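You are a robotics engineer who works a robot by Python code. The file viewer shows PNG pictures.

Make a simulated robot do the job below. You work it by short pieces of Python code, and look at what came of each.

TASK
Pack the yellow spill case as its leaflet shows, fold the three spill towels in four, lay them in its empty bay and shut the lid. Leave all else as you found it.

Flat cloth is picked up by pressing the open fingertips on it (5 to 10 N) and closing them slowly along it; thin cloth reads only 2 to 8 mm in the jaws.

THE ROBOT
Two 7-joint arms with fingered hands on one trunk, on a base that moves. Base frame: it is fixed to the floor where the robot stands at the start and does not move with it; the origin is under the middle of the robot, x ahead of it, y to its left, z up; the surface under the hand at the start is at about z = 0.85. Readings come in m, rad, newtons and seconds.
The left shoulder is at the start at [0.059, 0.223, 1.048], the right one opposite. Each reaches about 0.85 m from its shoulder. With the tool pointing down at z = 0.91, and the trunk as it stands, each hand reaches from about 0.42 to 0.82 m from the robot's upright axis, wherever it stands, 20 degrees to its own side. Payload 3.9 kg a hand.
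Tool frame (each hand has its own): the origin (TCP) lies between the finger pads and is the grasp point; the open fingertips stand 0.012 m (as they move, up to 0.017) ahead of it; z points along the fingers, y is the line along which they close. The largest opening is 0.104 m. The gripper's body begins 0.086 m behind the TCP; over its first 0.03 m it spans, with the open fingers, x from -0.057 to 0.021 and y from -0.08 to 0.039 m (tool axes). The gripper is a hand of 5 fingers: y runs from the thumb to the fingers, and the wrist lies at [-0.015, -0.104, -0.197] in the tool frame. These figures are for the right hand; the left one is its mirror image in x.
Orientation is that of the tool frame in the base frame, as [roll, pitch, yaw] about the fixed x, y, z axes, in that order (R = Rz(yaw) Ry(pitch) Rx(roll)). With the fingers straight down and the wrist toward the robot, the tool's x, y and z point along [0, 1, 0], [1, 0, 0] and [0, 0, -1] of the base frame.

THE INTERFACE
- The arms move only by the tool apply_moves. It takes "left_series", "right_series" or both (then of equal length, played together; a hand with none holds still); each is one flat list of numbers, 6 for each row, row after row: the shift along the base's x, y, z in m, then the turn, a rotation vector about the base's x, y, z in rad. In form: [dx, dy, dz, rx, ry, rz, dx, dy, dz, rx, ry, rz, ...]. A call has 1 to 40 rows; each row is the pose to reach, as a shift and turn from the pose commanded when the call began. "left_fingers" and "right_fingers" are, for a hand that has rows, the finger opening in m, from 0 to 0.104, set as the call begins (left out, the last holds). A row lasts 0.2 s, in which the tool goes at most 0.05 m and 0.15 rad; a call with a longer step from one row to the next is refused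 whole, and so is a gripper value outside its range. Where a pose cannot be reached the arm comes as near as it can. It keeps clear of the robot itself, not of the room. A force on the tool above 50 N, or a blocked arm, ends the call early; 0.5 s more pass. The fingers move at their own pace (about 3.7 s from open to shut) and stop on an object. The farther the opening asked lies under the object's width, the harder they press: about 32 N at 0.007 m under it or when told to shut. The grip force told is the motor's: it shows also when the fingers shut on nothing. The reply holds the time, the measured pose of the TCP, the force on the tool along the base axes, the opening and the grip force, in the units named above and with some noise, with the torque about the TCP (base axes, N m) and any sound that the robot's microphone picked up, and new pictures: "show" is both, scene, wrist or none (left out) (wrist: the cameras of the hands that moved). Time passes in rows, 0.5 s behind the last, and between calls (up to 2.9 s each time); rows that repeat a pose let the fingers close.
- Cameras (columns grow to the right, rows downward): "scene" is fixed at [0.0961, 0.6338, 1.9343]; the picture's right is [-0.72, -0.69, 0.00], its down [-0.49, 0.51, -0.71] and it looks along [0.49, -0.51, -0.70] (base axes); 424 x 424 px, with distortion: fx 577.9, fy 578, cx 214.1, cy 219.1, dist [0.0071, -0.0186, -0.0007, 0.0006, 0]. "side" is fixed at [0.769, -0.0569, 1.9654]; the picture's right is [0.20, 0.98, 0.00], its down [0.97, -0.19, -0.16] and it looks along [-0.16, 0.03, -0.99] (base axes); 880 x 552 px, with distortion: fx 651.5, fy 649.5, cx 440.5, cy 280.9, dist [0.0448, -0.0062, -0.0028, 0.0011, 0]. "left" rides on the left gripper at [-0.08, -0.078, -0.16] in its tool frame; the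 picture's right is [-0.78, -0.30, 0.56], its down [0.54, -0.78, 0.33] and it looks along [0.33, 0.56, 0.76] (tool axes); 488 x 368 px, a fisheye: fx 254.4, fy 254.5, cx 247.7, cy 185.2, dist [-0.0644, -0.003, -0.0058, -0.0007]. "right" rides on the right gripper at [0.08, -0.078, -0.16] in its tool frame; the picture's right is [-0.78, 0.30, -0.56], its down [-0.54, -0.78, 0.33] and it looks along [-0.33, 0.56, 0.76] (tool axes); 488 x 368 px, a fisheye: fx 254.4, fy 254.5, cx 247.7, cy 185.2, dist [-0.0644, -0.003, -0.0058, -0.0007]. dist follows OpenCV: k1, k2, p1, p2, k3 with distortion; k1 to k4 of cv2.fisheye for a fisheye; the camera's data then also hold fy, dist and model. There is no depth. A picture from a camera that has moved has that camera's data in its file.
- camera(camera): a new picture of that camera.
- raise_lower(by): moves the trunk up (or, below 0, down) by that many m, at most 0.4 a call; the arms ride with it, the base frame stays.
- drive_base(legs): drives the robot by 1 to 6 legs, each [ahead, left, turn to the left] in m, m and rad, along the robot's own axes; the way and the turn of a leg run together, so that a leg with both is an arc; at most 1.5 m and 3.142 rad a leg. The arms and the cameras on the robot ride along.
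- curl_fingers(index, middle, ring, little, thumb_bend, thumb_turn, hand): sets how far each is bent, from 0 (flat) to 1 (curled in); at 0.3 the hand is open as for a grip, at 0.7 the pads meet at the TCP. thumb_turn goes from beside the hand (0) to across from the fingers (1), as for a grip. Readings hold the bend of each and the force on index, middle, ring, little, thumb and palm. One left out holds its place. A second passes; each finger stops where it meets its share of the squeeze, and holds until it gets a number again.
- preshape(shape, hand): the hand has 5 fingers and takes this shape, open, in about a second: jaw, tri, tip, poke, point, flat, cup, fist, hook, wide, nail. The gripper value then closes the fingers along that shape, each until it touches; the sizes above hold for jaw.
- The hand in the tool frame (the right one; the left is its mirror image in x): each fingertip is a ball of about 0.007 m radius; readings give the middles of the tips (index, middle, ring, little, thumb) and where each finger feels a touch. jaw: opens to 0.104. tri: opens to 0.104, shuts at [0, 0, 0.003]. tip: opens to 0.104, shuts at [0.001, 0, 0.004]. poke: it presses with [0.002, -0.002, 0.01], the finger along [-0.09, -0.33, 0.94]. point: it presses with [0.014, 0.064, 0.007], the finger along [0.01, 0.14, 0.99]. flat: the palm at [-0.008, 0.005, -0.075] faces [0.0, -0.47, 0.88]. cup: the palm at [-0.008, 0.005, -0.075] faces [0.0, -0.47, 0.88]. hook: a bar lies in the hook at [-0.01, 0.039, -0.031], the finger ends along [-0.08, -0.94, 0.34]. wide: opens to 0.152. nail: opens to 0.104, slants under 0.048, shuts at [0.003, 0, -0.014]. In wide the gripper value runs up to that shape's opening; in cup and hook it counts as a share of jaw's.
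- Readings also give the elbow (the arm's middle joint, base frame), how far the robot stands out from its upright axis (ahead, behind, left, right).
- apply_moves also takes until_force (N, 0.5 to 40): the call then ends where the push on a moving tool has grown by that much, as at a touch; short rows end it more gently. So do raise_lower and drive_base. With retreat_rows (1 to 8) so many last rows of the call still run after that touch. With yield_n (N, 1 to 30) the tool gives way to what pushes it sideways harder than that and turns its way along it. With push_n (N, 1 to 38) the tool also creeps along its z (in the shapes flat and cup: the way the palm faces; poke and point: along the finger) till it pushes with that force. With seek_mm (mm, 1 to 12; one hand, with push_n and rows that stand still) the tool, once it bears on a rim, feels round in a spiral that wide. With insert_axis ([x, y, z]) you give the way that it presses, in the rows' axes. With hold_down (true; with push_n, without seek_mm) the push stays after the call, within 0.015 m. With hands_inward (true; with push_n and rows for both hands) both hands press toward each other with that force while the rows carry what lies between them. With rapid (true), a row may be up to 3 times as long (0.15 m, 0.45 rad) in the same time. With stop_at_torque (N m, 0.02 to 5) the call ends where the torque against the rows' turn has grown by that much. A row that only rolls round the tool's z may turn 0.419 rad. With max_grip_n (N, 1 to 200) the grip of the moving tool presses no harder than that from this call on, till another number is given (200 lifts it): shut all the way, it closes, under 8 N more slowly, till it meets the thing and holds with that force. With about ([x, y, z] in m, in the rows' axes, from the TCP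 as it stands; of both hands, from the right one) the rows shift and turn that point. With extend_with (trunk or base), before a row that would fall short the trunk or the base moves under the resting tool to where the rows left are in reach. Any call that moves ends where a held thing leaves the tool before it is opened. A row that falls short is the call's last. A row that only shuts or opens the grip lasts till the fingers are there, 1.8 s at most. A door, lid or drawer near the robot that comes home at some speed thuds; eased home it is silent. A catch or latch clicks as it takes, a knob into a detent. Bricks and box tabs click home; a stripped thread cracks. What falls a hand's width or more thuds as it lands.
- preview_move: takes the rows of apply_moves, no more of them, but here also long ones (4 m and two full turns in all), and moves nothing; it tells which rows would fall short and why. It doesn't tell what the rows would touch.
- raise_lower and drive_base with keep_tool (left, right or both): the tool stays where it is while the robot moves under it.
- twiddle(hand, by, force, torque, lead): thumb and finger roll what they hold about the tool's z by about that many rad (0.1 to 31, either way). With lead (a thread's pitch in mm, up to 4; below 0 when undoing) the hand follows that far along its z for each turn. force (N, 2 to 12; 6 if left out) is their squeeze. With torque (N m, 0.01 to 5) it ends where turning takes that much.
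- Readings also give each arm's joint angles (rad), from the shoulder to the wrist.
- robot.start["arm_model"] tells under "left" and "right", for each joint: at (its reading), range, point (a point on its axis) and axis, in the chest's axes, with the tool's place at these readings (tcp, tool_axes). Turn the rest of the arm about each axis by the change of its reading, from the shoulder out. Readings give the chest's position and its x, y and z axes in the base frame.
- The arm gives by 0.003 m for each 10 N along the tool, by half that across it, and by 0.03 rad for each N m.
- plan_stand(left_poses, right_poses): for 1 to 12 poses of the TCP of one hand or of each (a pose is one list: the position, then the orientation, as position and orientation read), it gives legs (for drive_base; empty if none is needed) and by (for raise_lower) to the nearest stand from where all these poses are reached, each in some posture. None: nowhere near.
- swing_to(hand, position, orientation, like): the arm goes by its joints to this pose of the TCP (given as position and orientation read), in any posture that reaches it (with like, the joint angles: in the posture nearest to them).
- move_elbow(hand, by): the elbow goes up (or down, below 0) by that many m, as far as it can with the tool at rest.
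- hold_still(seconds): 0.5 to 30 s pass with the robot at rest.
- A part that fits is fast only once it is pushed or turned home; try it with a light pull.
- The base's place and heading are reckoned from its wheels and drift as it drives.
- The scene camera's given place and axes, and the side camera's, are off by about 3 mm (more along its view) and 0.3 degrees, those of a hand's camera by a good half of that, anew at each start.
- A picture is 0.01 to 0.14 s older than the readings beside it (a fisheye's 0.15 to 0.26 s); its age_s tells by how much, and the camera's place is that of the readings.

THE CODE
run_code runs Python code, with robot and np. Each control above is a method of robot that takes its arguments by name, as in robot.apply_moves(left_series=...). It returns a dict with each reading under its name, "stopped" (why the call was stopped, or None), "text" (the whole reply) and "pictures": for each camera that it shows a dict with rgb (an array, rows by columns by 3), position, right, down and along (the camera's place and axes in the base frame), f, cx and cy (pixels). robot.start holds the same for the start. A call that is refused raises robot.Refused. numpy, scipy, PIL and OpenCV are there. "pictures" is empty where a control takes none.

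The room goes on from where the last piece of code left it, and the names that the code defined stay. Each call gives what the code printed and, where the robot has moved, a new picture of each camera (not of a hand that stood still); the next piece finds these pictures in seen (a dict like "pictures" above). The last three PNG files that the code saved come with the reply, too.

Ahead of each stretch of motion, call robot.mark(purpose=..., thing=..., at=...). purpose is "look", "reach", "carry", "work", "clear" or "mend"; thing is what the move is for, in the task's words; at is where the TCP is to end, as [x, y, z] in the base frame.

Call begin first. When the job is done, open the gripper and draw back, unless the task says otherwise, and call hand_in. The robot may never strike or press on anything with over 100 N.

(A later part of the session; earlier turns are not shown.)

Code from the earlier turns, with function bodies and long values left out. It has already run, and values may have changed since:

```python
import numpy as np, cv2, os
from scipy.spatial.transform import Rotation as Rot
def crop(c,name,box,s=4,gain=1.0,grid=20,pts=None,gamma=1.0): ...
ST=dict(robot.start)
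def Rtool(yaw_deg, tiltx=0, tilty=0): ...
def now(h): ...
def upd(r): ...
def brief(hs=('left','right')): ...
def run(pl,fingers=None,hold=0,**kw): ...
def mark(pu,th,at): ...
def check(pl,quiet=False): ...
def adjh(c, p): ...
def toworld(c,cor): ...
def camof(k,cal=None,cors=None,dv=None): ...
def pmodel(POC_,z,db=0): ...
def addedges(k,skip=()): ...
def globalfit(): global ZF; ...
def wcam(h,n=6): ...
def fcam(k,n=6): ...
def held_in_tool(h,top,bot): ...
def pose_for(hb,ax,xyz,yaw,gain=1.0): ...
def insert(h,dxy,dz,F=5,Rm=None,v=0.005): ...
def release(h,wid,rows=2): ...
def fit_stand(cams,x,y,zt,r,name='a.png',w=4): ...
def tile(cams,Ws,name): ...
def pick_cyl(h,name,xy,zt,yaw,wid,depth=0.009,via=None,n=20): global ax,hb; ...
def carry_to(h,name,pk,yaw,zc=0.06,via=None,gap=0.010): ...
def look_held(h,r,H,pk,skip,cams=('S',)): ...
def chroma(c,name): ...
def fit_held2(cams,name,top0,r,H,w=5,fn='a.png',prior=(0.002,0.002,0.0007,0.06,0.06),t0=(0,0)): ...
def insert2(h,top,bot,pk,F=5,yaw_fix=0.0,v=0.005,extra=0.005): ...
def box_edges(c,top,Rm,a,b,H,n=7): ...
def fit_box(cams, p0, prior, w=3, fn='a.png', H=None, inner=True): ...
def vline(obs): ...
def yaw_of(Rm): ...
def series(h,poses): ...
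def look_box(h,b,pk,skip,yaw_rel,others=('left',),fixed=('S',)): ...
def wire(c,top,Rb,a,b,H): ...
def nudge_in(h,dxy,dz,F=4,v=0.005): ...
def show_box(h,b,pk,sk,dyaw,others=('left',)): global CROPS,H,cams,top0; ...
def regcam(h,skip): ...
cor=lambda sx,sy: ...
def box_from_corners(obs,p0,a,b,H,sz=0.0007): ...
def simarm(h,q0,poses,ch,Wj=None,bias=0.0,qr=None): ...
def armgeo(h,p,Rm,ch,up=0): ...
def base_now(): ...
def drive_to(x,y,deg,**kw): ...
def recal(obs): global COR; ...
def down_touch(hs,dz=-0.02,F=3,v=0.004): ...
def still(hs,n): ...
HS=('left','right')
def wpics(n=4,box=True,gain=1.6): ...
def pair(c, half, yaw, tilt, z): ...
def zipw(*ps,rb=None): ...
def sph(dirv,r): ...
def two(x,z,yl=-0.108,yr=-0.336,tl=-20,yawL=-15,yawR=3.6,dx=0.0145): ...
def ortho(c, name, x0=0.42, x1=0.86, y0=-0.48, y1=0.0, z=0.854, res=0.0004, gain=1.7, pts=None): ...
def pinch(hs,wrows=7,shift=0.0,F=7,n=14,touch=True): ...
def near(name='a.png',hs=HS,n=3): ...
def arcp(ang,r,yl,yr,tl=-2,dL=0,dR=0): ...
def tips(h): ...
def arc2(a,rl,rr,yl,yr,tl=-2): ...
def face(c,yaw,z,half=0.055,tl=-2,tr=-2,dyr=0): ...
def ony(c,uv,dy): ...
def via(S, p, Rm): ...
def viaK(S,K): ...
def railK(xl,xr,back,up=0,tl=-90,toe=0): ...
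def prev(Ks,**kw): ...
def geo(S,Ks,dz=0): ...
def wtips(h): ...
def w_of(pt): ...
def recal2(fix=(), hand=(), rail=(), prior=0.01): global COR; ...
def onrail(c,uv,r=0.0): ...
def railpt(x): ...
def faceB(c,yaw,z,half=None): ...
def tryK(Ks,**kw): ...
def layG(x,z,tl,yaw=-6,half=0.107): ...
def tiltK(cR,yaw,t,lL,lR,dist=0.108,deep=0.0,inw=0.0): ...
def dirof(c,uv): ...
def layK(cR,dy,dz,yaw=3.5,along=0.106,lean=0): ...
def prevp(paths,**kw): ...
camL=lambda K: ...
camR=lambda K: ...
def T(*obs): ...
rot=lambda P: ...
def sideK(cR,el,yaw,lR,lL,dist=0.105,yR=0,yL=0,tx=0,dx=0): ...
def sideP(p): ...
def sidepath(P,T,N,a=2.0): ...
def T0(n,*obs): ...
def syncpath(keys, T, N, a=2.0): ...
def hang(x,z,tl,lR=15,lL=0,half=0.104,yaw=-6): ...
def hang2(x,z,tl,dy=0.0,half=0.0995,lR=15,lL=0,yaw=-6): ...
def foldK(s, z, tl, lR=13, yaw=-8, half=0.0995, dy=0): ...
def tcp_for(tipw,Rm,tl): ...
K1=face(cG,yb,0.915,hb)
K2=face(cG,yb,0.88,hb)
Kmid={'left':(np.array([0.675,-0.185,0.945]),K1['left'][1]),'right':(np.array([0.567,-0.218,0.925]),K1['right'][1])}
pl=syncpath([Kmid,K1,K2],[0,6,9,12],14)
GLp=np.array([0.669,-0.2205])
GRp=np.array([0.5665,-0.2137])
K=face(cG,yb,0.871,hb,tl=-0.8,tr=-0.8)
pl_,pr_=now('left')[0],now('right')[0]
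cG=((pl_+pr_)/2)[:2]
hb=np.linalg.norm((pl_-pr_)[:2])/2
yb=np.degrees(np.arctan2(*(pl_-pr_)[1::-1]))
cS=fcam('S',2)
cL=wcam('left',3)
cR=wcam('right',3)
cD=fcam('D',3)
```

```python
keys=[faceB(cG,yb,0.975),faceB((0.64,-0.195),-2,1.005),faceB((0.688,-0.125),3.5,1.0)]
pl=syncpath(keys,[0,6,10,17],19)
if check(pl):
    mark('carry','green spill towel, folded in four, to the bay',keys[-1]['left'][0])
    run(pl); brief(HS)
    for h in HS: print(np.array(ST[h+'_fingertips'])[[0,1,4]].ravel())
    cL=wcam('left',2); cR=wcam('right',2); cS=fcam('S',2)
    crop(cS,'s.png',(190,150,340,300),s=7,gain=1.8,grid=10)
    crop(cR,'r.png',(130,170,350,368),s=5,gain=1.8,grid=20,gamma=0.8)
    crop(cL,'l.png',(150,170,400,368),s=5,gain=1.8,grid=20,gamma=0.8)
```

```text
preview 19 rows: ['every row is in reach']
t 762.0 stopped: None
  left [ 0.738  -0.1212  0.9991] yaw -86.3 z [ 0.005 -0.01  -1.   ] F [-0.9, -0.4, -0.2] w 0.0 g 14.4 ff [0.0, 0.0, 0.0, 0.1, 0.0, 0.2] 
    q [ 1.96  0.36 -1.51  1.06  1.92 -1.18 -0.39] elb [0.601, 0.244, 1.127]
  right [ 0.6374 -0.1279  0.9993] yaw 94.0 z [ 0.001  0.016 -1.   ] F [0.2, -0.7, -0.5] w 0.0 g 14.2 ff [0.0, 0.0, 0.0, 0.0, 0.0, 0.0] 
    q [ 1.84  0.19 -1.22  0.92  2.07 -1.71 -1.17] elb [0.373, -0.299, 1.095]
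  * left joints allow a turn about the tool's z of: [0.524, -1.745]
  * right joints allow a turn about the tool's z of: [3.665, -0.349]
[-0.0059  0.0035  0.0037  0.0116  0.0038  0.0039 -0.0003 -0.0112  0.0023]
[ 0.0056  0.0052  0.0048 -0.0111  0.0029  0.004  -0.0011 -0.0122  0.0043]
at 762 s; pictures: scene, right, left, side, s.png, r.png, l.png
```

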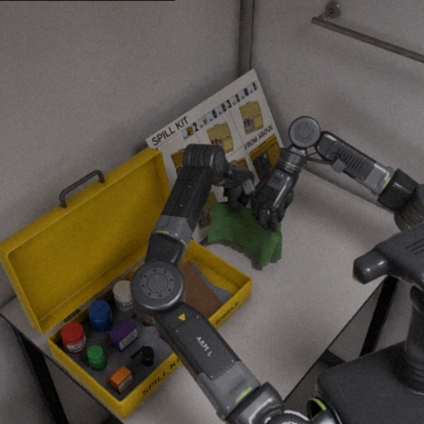

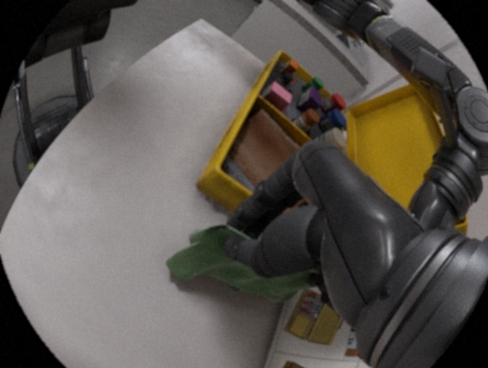

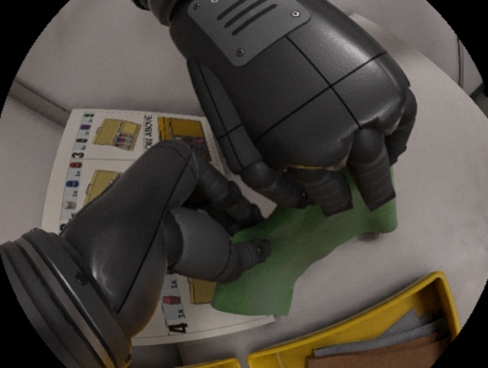

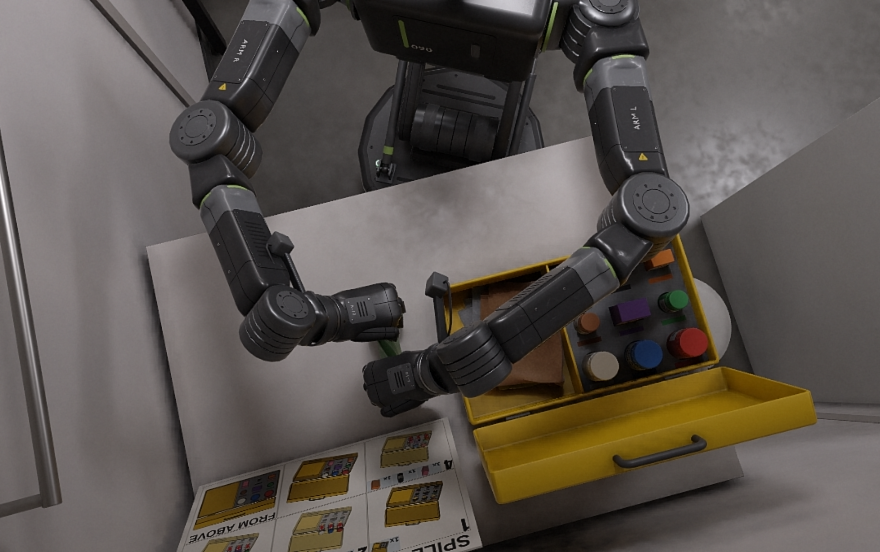

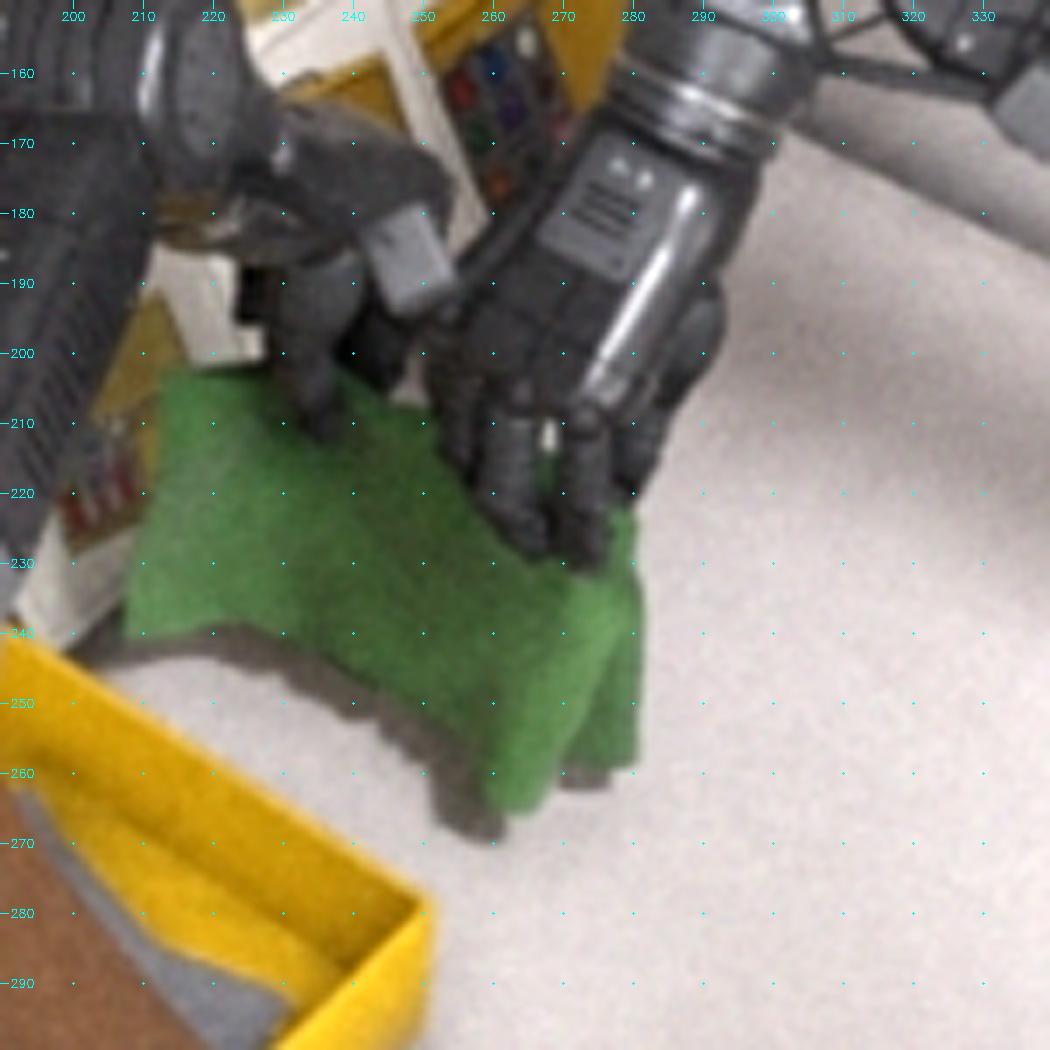

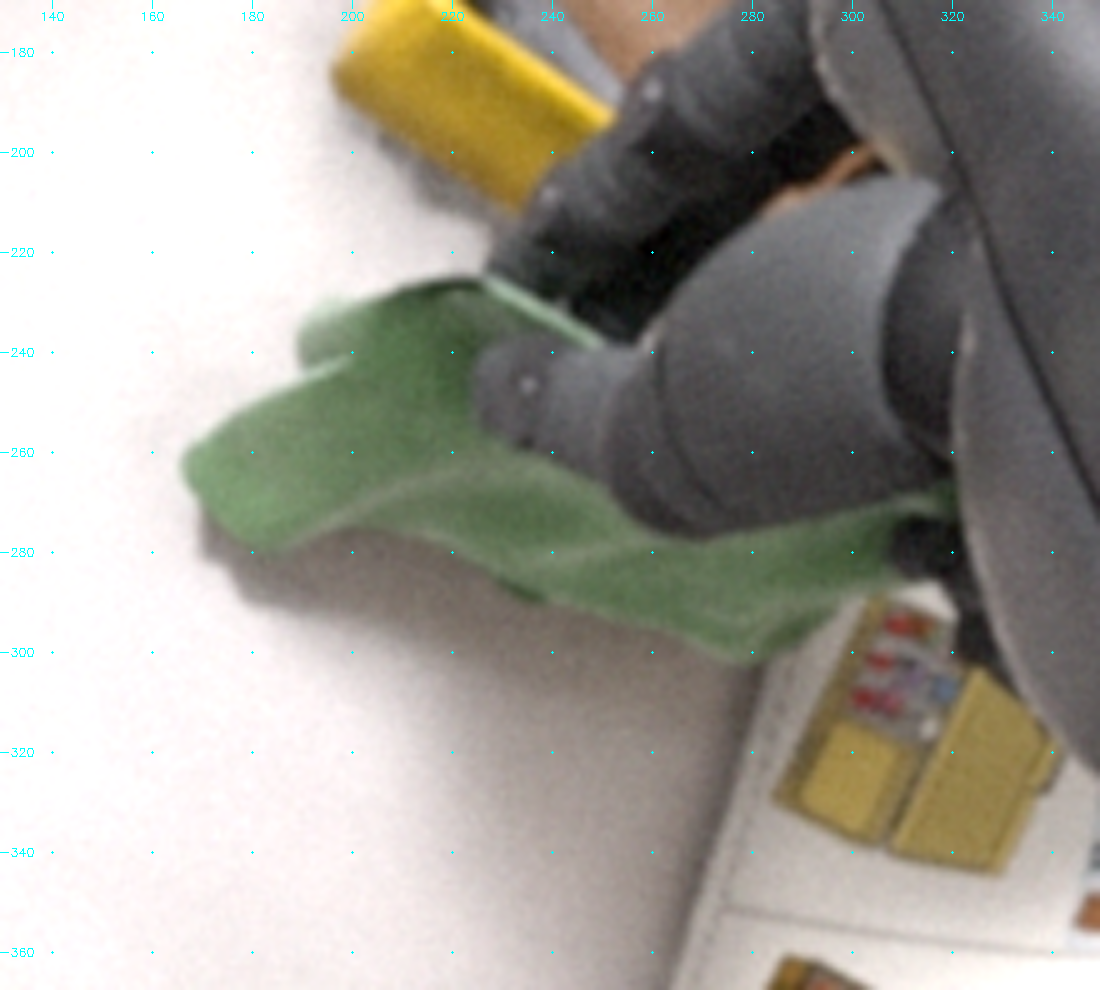

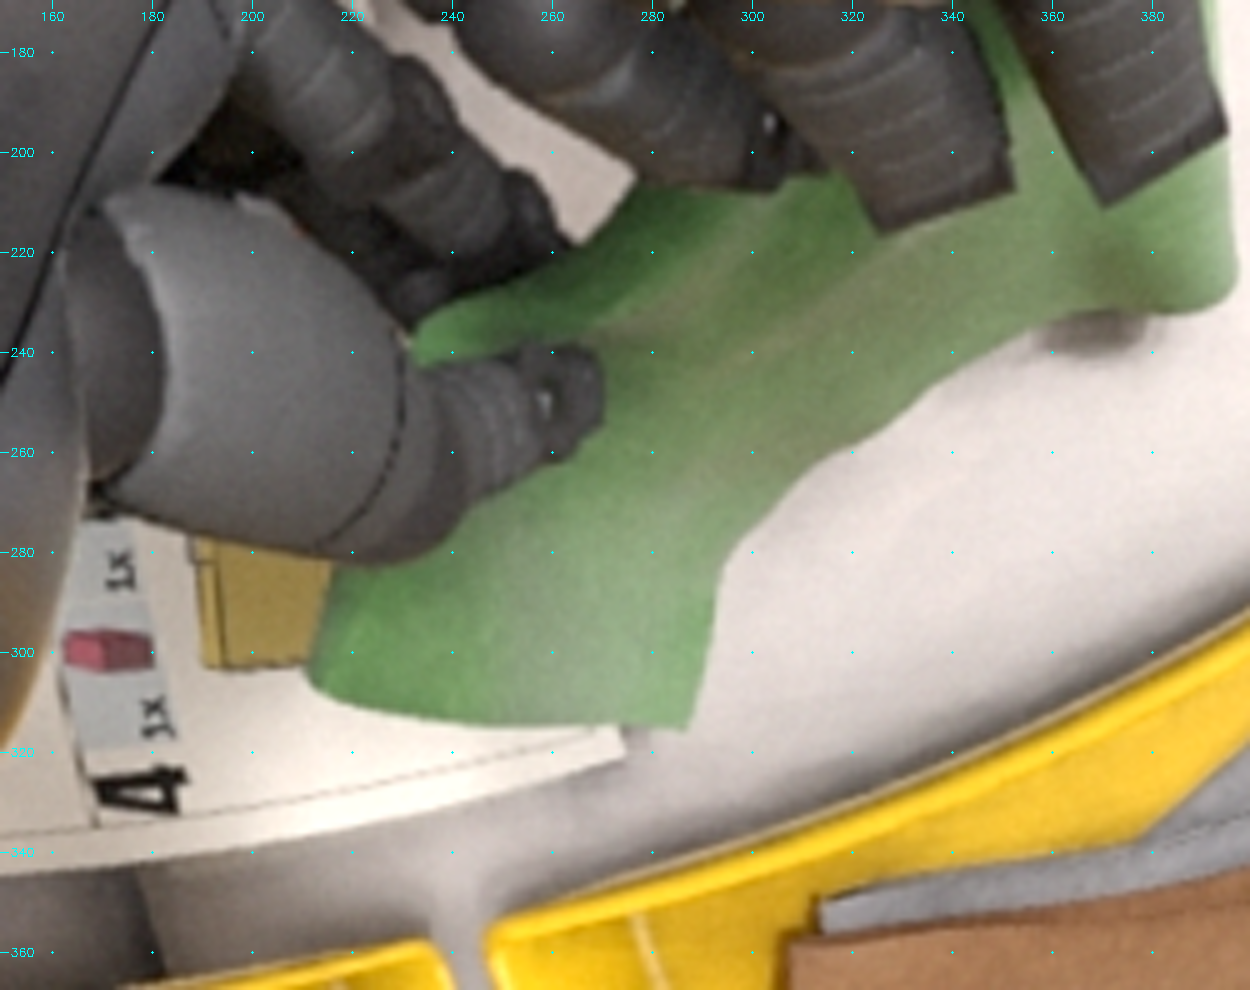

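```python
T0('near L half',(cL,(396,228)),(cS,(266,265)))
T0('far L half',(cL,(287,315)),(cS,(207.5,241)))
T0('far top',(cL,(211,305)),(cS,(213,203)))
T0('near R half',(cR,(166,262)),(cS,(280.5,258)))
keys=[faceB((0.696,-0.05),3.5,0.992),faceB((0.697,0.01),3.5,0.978),faceB((0.696,0.06),3.5,0.958),faceB((0.695,0.095),3.5,0.939),faceB((0.694,0.113),3.5,0.927)]
pl=syncpath(keys,[0,5.0,8.6,11.8,14.4,16.2],19); check(pl)
```

```text
near L half [ 0.6319 -0.0994  0.8863] [0.0047, 0.0047]
far L half [ 0.7788 -0.0561  0.8957] [0.0005, 0.0005]
far top [ 0.7776 -0.0741  1.0136] [0.0011, 0.0011]
near R half [ 0.6241 -0.1524  0.8759] [0.0005, 0.0005]
preview 19 rows: ['every row is in reach']
at 762 s; pictures: scene, side
```

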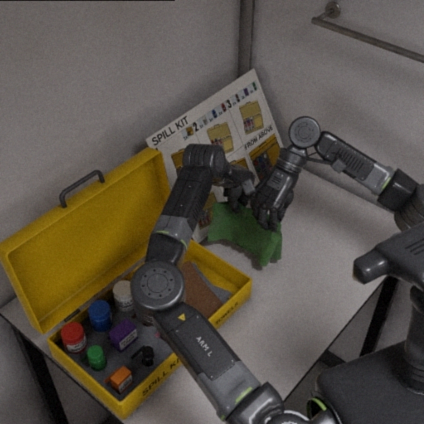

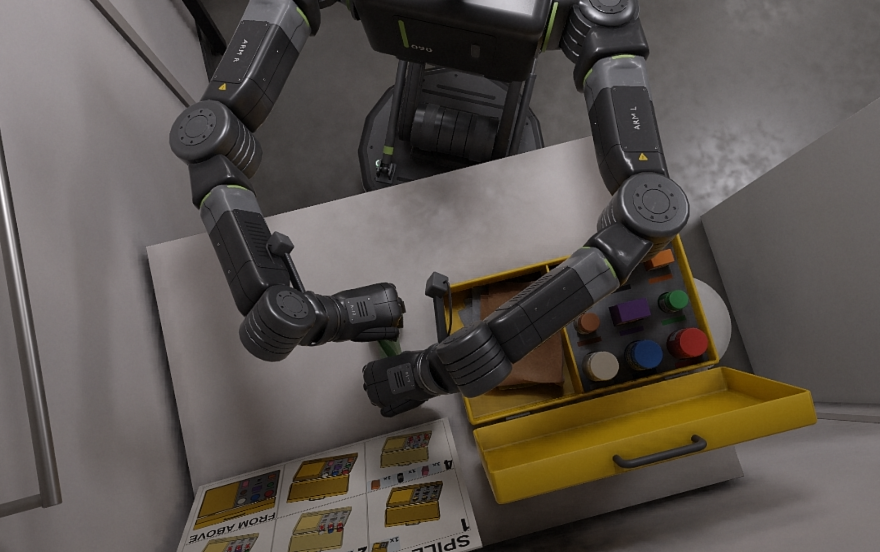

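```python
def fB(c,z,dl):
    K=faceB(c,3.5,z); K['left']=(K['left'][0],Rot.from_euler('z',dl,degrees=True).as_matrix()@K['left'][1]); return K
keys=[fB((0.699,-0.05),0.992,-9),fB((0.701,0.01),0.978,-12),fB((0.70,0.06),0.958,-12),fB((0.699,0.095),0.939,-12),fB((0.698,0.113),0.927,-12)]
pl=syncpath(keys,[0,5.0,8.6,11.8,14.4,16.2],20)
if check(pl):
    mark('carry','green spill towel: lay it in the bay',keys[-1]['left'][0])
    run(pl); brief(HS)
    for h in HS: print(np.array(ST[h+'_fingertips'])[[0,1,4]].ravel())
    cL=wcam('left',2); cR=wcam('right',2); cS=fcam('S',2); cD=fcam('D',2)
    crop(cR,'r.png',(100,150,400,368),s=4,gain=2.0,grid=20,gamma=0.8)
    crop(cL,'l.png',(130,130,450,368),s=4,gain=2.0,grid=20,gamma=0.8)
    ortho(cD,'d.png',0.58,0.85,-0.06,0.19,z=0.88,res=0.00025,gain=2.4)
```

```text
preview 20 rows: ['every row is in reach']
t 767.3 stopped: None
  left [0.7482 0.1166 0.9271] yaw -97.8 z [-0.001 -0.02  -1.   ] F [-1.6, -1.0, 0.1] w 0.0 g 13.6 ff [0.0, 0.0, 0.1, 0.1, 0.0, 0.1] 
    q [ 1.78  0.98 -1.42  1.44  2.06 -1.31 -0.85] elb [0.572, 0.435, 1.068]
  right [0.6479 0.1099 0.9272] yaw 94.0 z [-0.002  0.028 -1.   ] F [1.1, -0.4, -0.4] w 0.0 g 13.8 ff [0.0, 0.1, 0.0, 0.0, 0.1, 0.0] 
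    q [ 1.83 -0.2  -1.49  0.9   2.17 -1.28 -1.  ] elb [0.42, -0.177, 1.09]
  * left joints allow a turn about the tool's z of: [1.92, -1.92]
  * right joints allow a turn about the tool's z of: [1.396, -0.349]
[-0.0066  0.0045  0.0042  0.0116  0.0038  0.0039 -0.0014 -0.0108  0.003 ]
[ 0.0056  0.0052  0.0048 -0.0111  0.0029  0.004  -0.0011 -0.0122  0.0043]
at 767 s; pictures: scene, right, left, side, r.png, l.png, d.png
```

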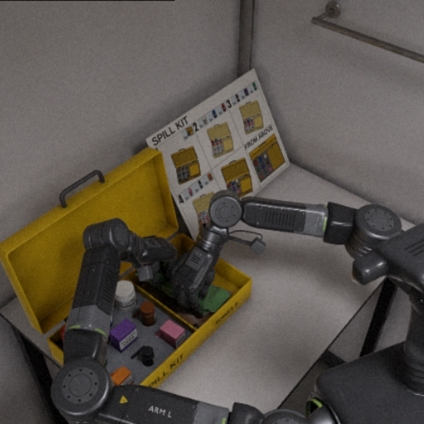

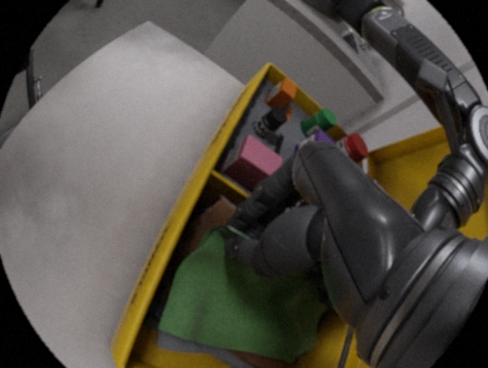

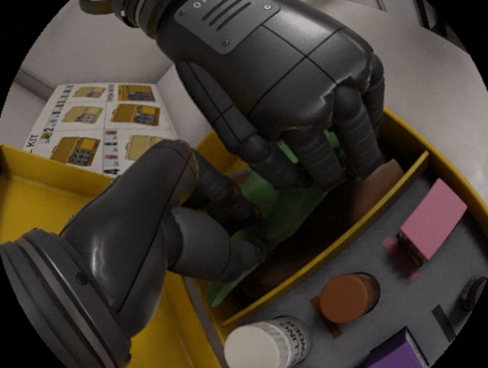

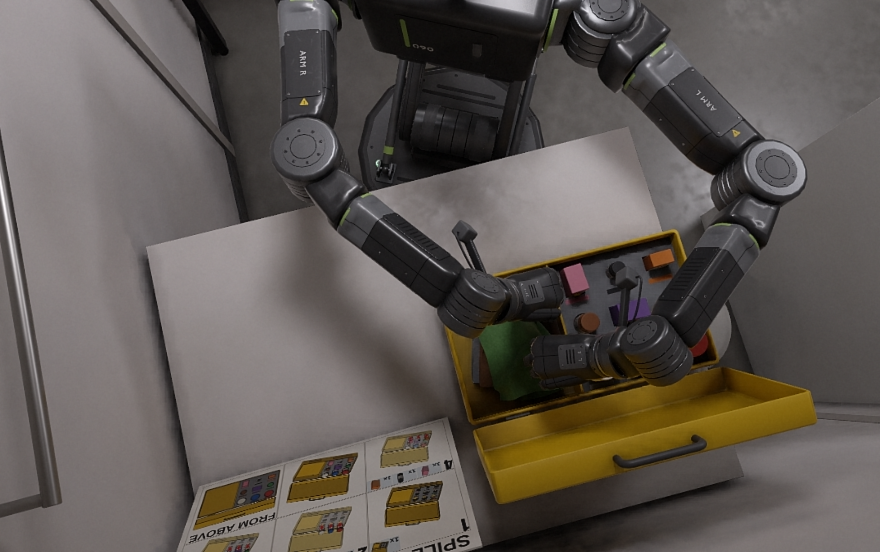

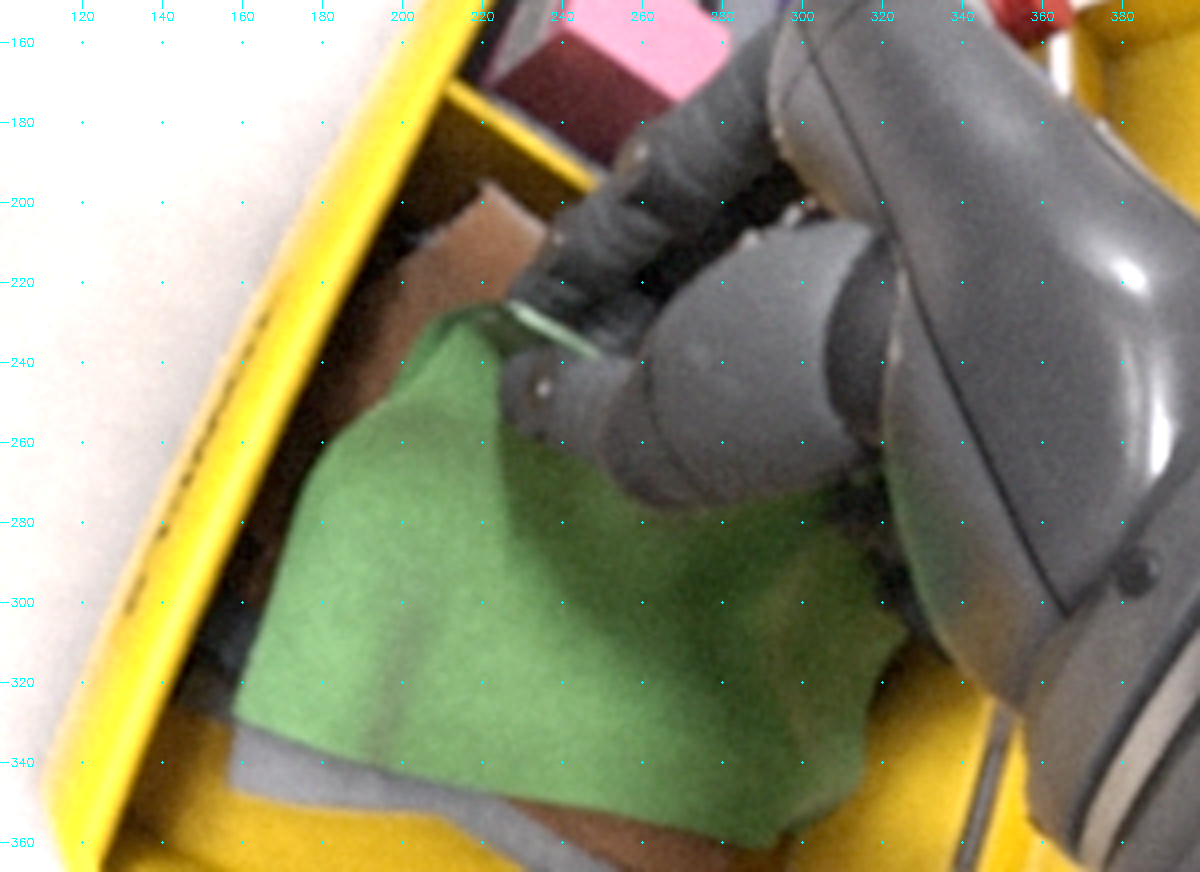

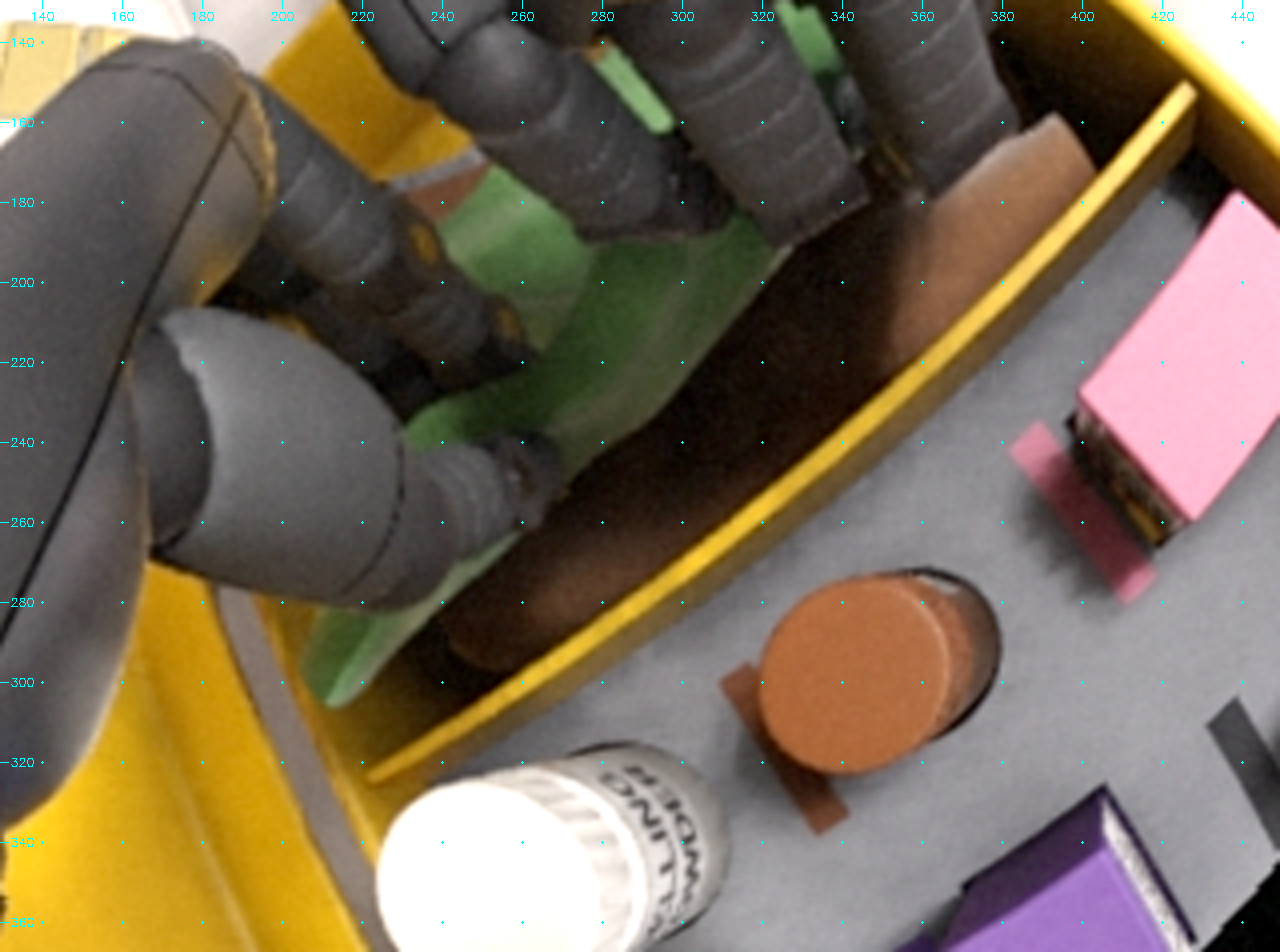

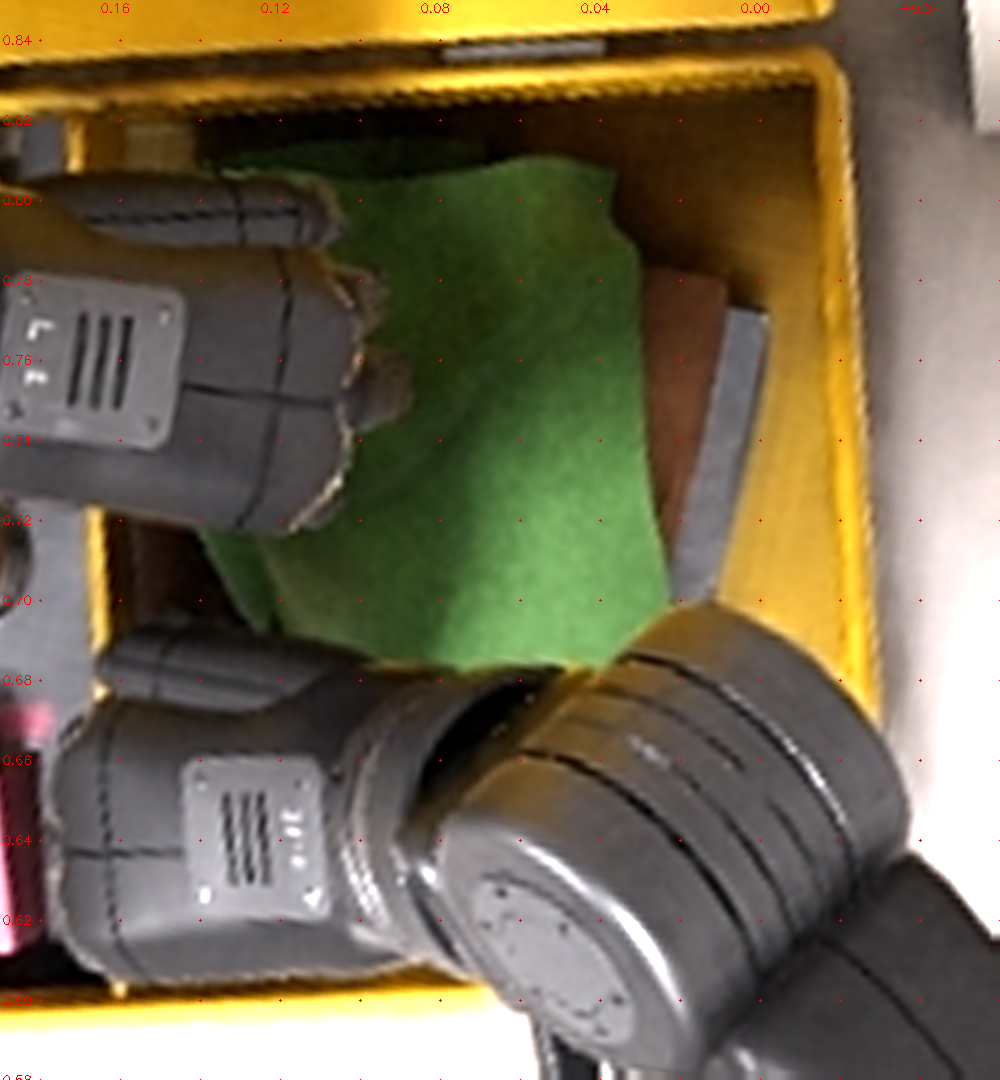

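```python
K0=fB((0.698,0.116),0.92,-12)
mark('clear','green spill towel',K0['left'][0]+[0,0.01,0.08])
pl={h:[(now(h)[0]+(K0[h][0]-now(h)[0])*s,K0[h][1]) for s in (0.4,0.8,1,1,1,1)] for h in HS}
run(pl,{'left':0.024,'right':0.024}); brief(HS)
KU={'left':(K0['left'][0]+[-0.003,0.004,0.06],K0['left'][1]),'right':(K0['right'][0]+[0,-0.002,0.06],K0['right'][1])}
KV={'left':(np.array([0.735,0.16,1.03]),Rtool(-70,-3,0)),'right':(np.array([0.60,0.0,1.02]),Rtool(70,-3,0))}
pl=syncpath([KU,KV],[0,5,11],13)
if check(pl):
    run(pl); brief(HS)
    cL=wcam('left',4); cR=wcam('right',4); cS=fcam('S',4); cD=fcam('D',5)
    ortho(cR,'r.png',0.58,0.85,-0.06,0.19,z=0.885,res=0.00025,gain=2.2)
    ortho(cL,'l.png',0.58,0.85,-0.06,0.19,z=0.885,res=0.00025,gain=2.2)
    ortho(cD,'d.png',0.58,0.85,-0.06,0.19,z=0.885,res=0.00025,gain=2.2)
```

```text
t 768.5 stopped: None
  left [0.7483 0.1194 0.9203] yaw -97.8 z [-0.001 -0.02  -1.   ] F [-0.5, -0.4, 0.1] w 0.0252 g 0.0 ff [0.1, 0.1, 0.0, 0.0, 0.0, 0.0] 
    q [ 1.76  0.98 -1.42  1.44  2.05 -1.3  -0.86] elb [0.571, 0.438, 1.065]
  right [0.6479 0.112  0.9198] yaw 94.1 z [ 0.003  0.021 -1.   ] F [0.2, -0.9, -0.2] w 0.0255 g 0.1 ff [0.0, 0.0, 0.0, 0.0, 0.0, 0.0] 
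    q [ 1.83 -0.21 -1.5   0.91  2.15 -1.27 -1.  ] elb [0.42, -0.176, 1.087]
  * left joints allow a turn about the tool's z of: [1.92, -1.92]
  * right joints allow a turn about the tool's z of: [1.396, -0.349]
preview 13 rows: ['every row is in reach']
t 771.6 stopped: None
  left [0.735  0.1595 1.0299] yaw -69.9 z [ 0.016 -0.05  -0.999] F [-0.5, -0.4, 0.2] w 0.0252 g 0.0 ff [0.0, 0.0, 0.0, 0.0, 0.0, 0.0] 
    q [ 2.03  1.15 -1.44  1.65  1.91 -1.29 -0.25] elb [0.534, 0.486, 1.104]
  right [0.5998 0.0006 1.02  ] yaw 70.1 z [ 0.021  0.048 -0.999] F [0.2, -0.8, -0.4] w 0.0255 g 0.2 ff [0.1, 0.0, 0.0, 0.0, 0.1, 0.0] 
    q [ 2.04  0.27 -1.51  1.46  2.14 -1.1  -0.46] elb [0.347, -0.313, 1.155]
  * left joints allow a turn about the tool's z of: [1.396, -3.316]
  * right joints allow a turn about the tool's z of: [2.443, -1.222]
at 772 s; pictures: scene, right, left, side, r.png, l.png, d.png
```

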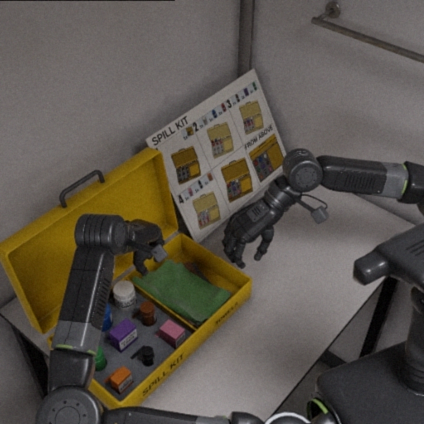

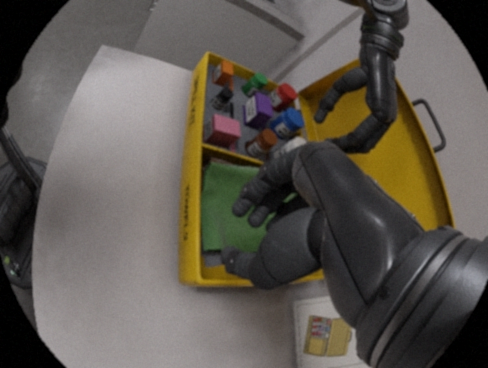

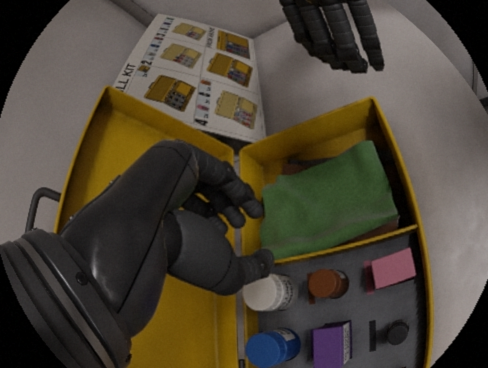

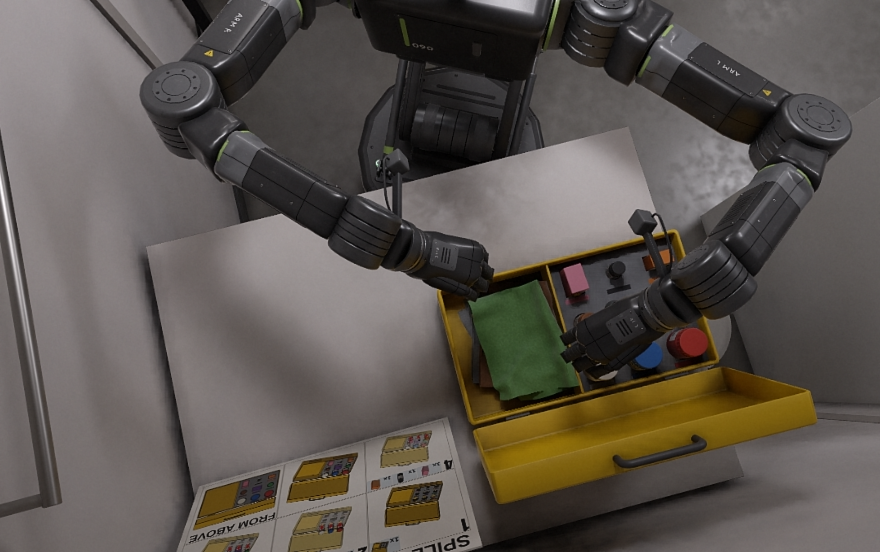

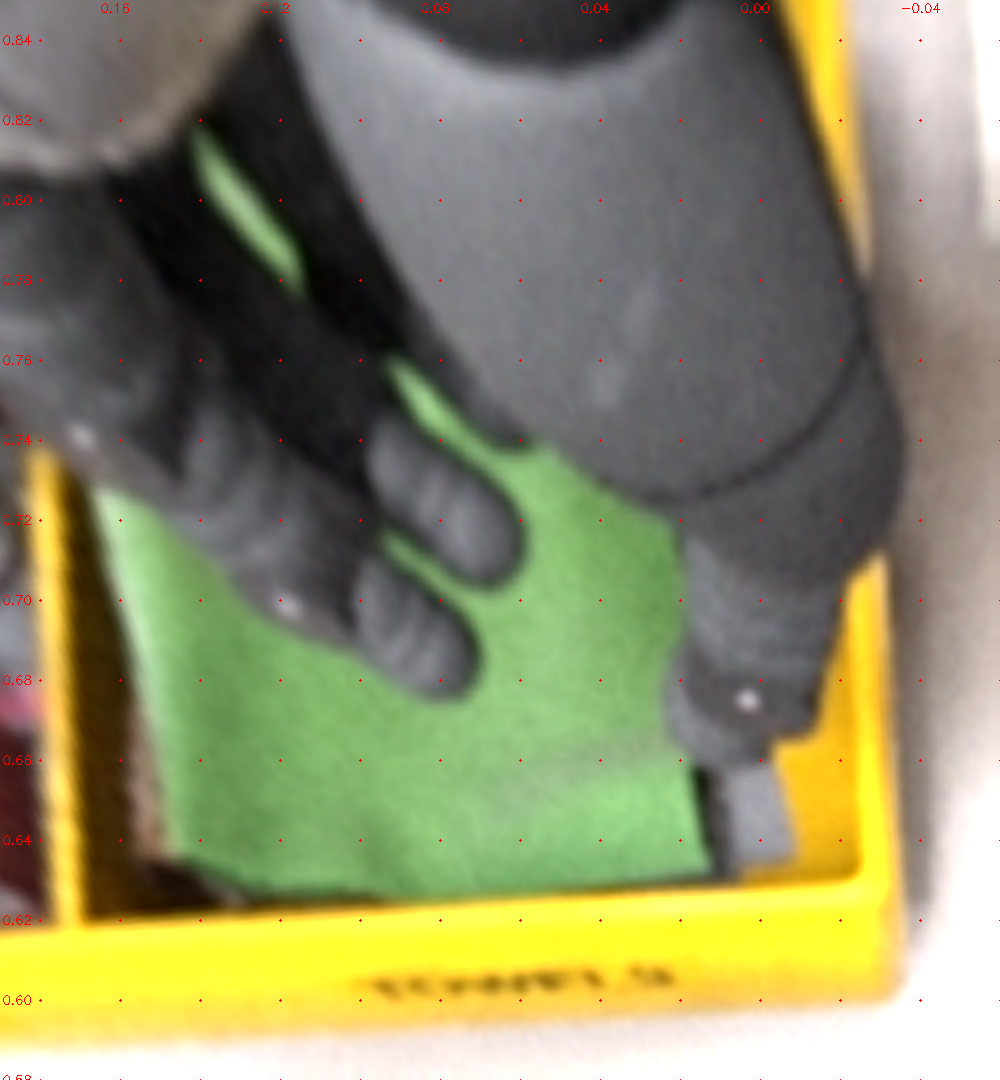

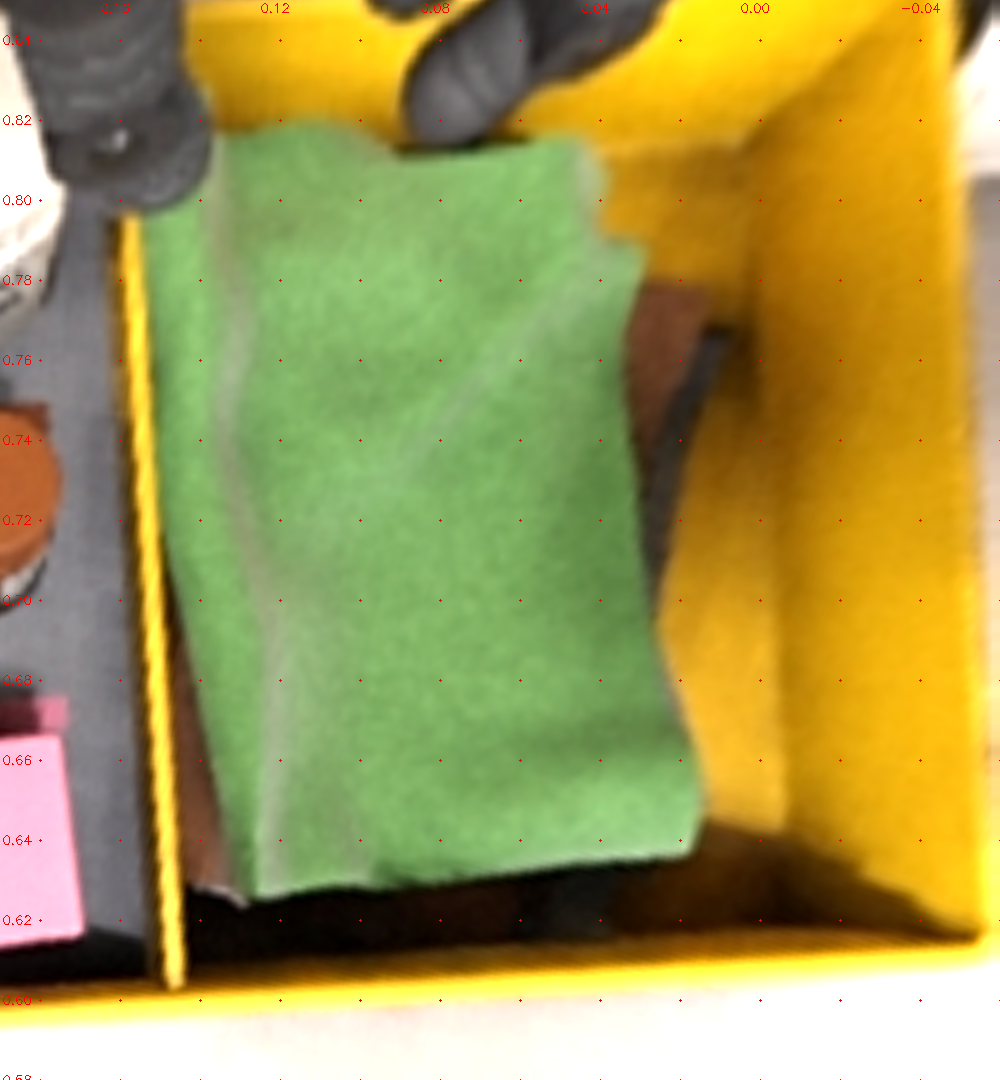

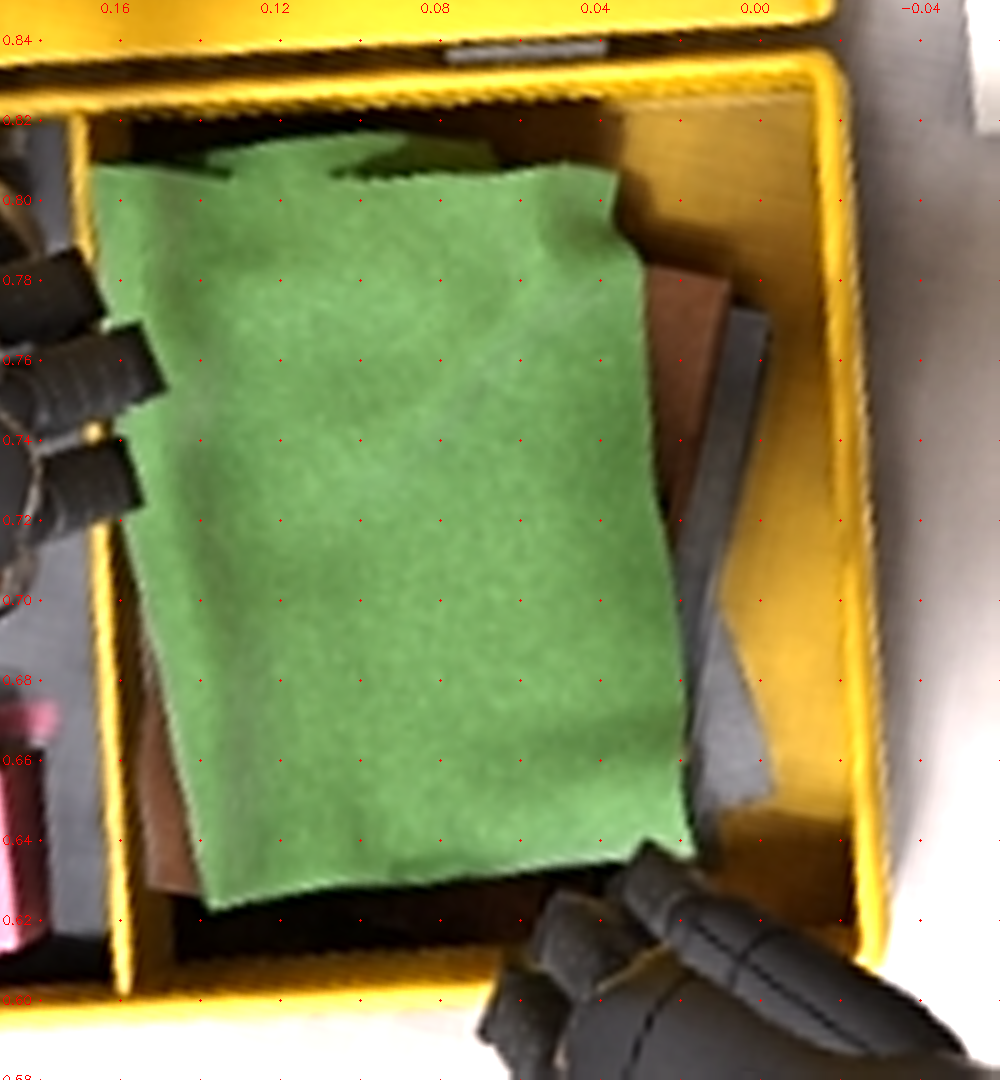

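```python
cD=fcam('D',12); cS=fcam('S',12); cL=wcam('left',10); cR=wcam('right',10)
crop(cD,'d.png',(455,265,600,415),s=7,gain=2.2,grid=10,gamma=0.75)
crop(cS,'s.png',(110,235,260,345),s=8,gain=2.2,grid=10,gamma=0.8)
crop(cL,'l.png',(235,120,425,275),s=6,gain=2.2,grid=10,gamma=0.75)
```

```text
at 772 s; pictures: d.png, s.png, l.png
```

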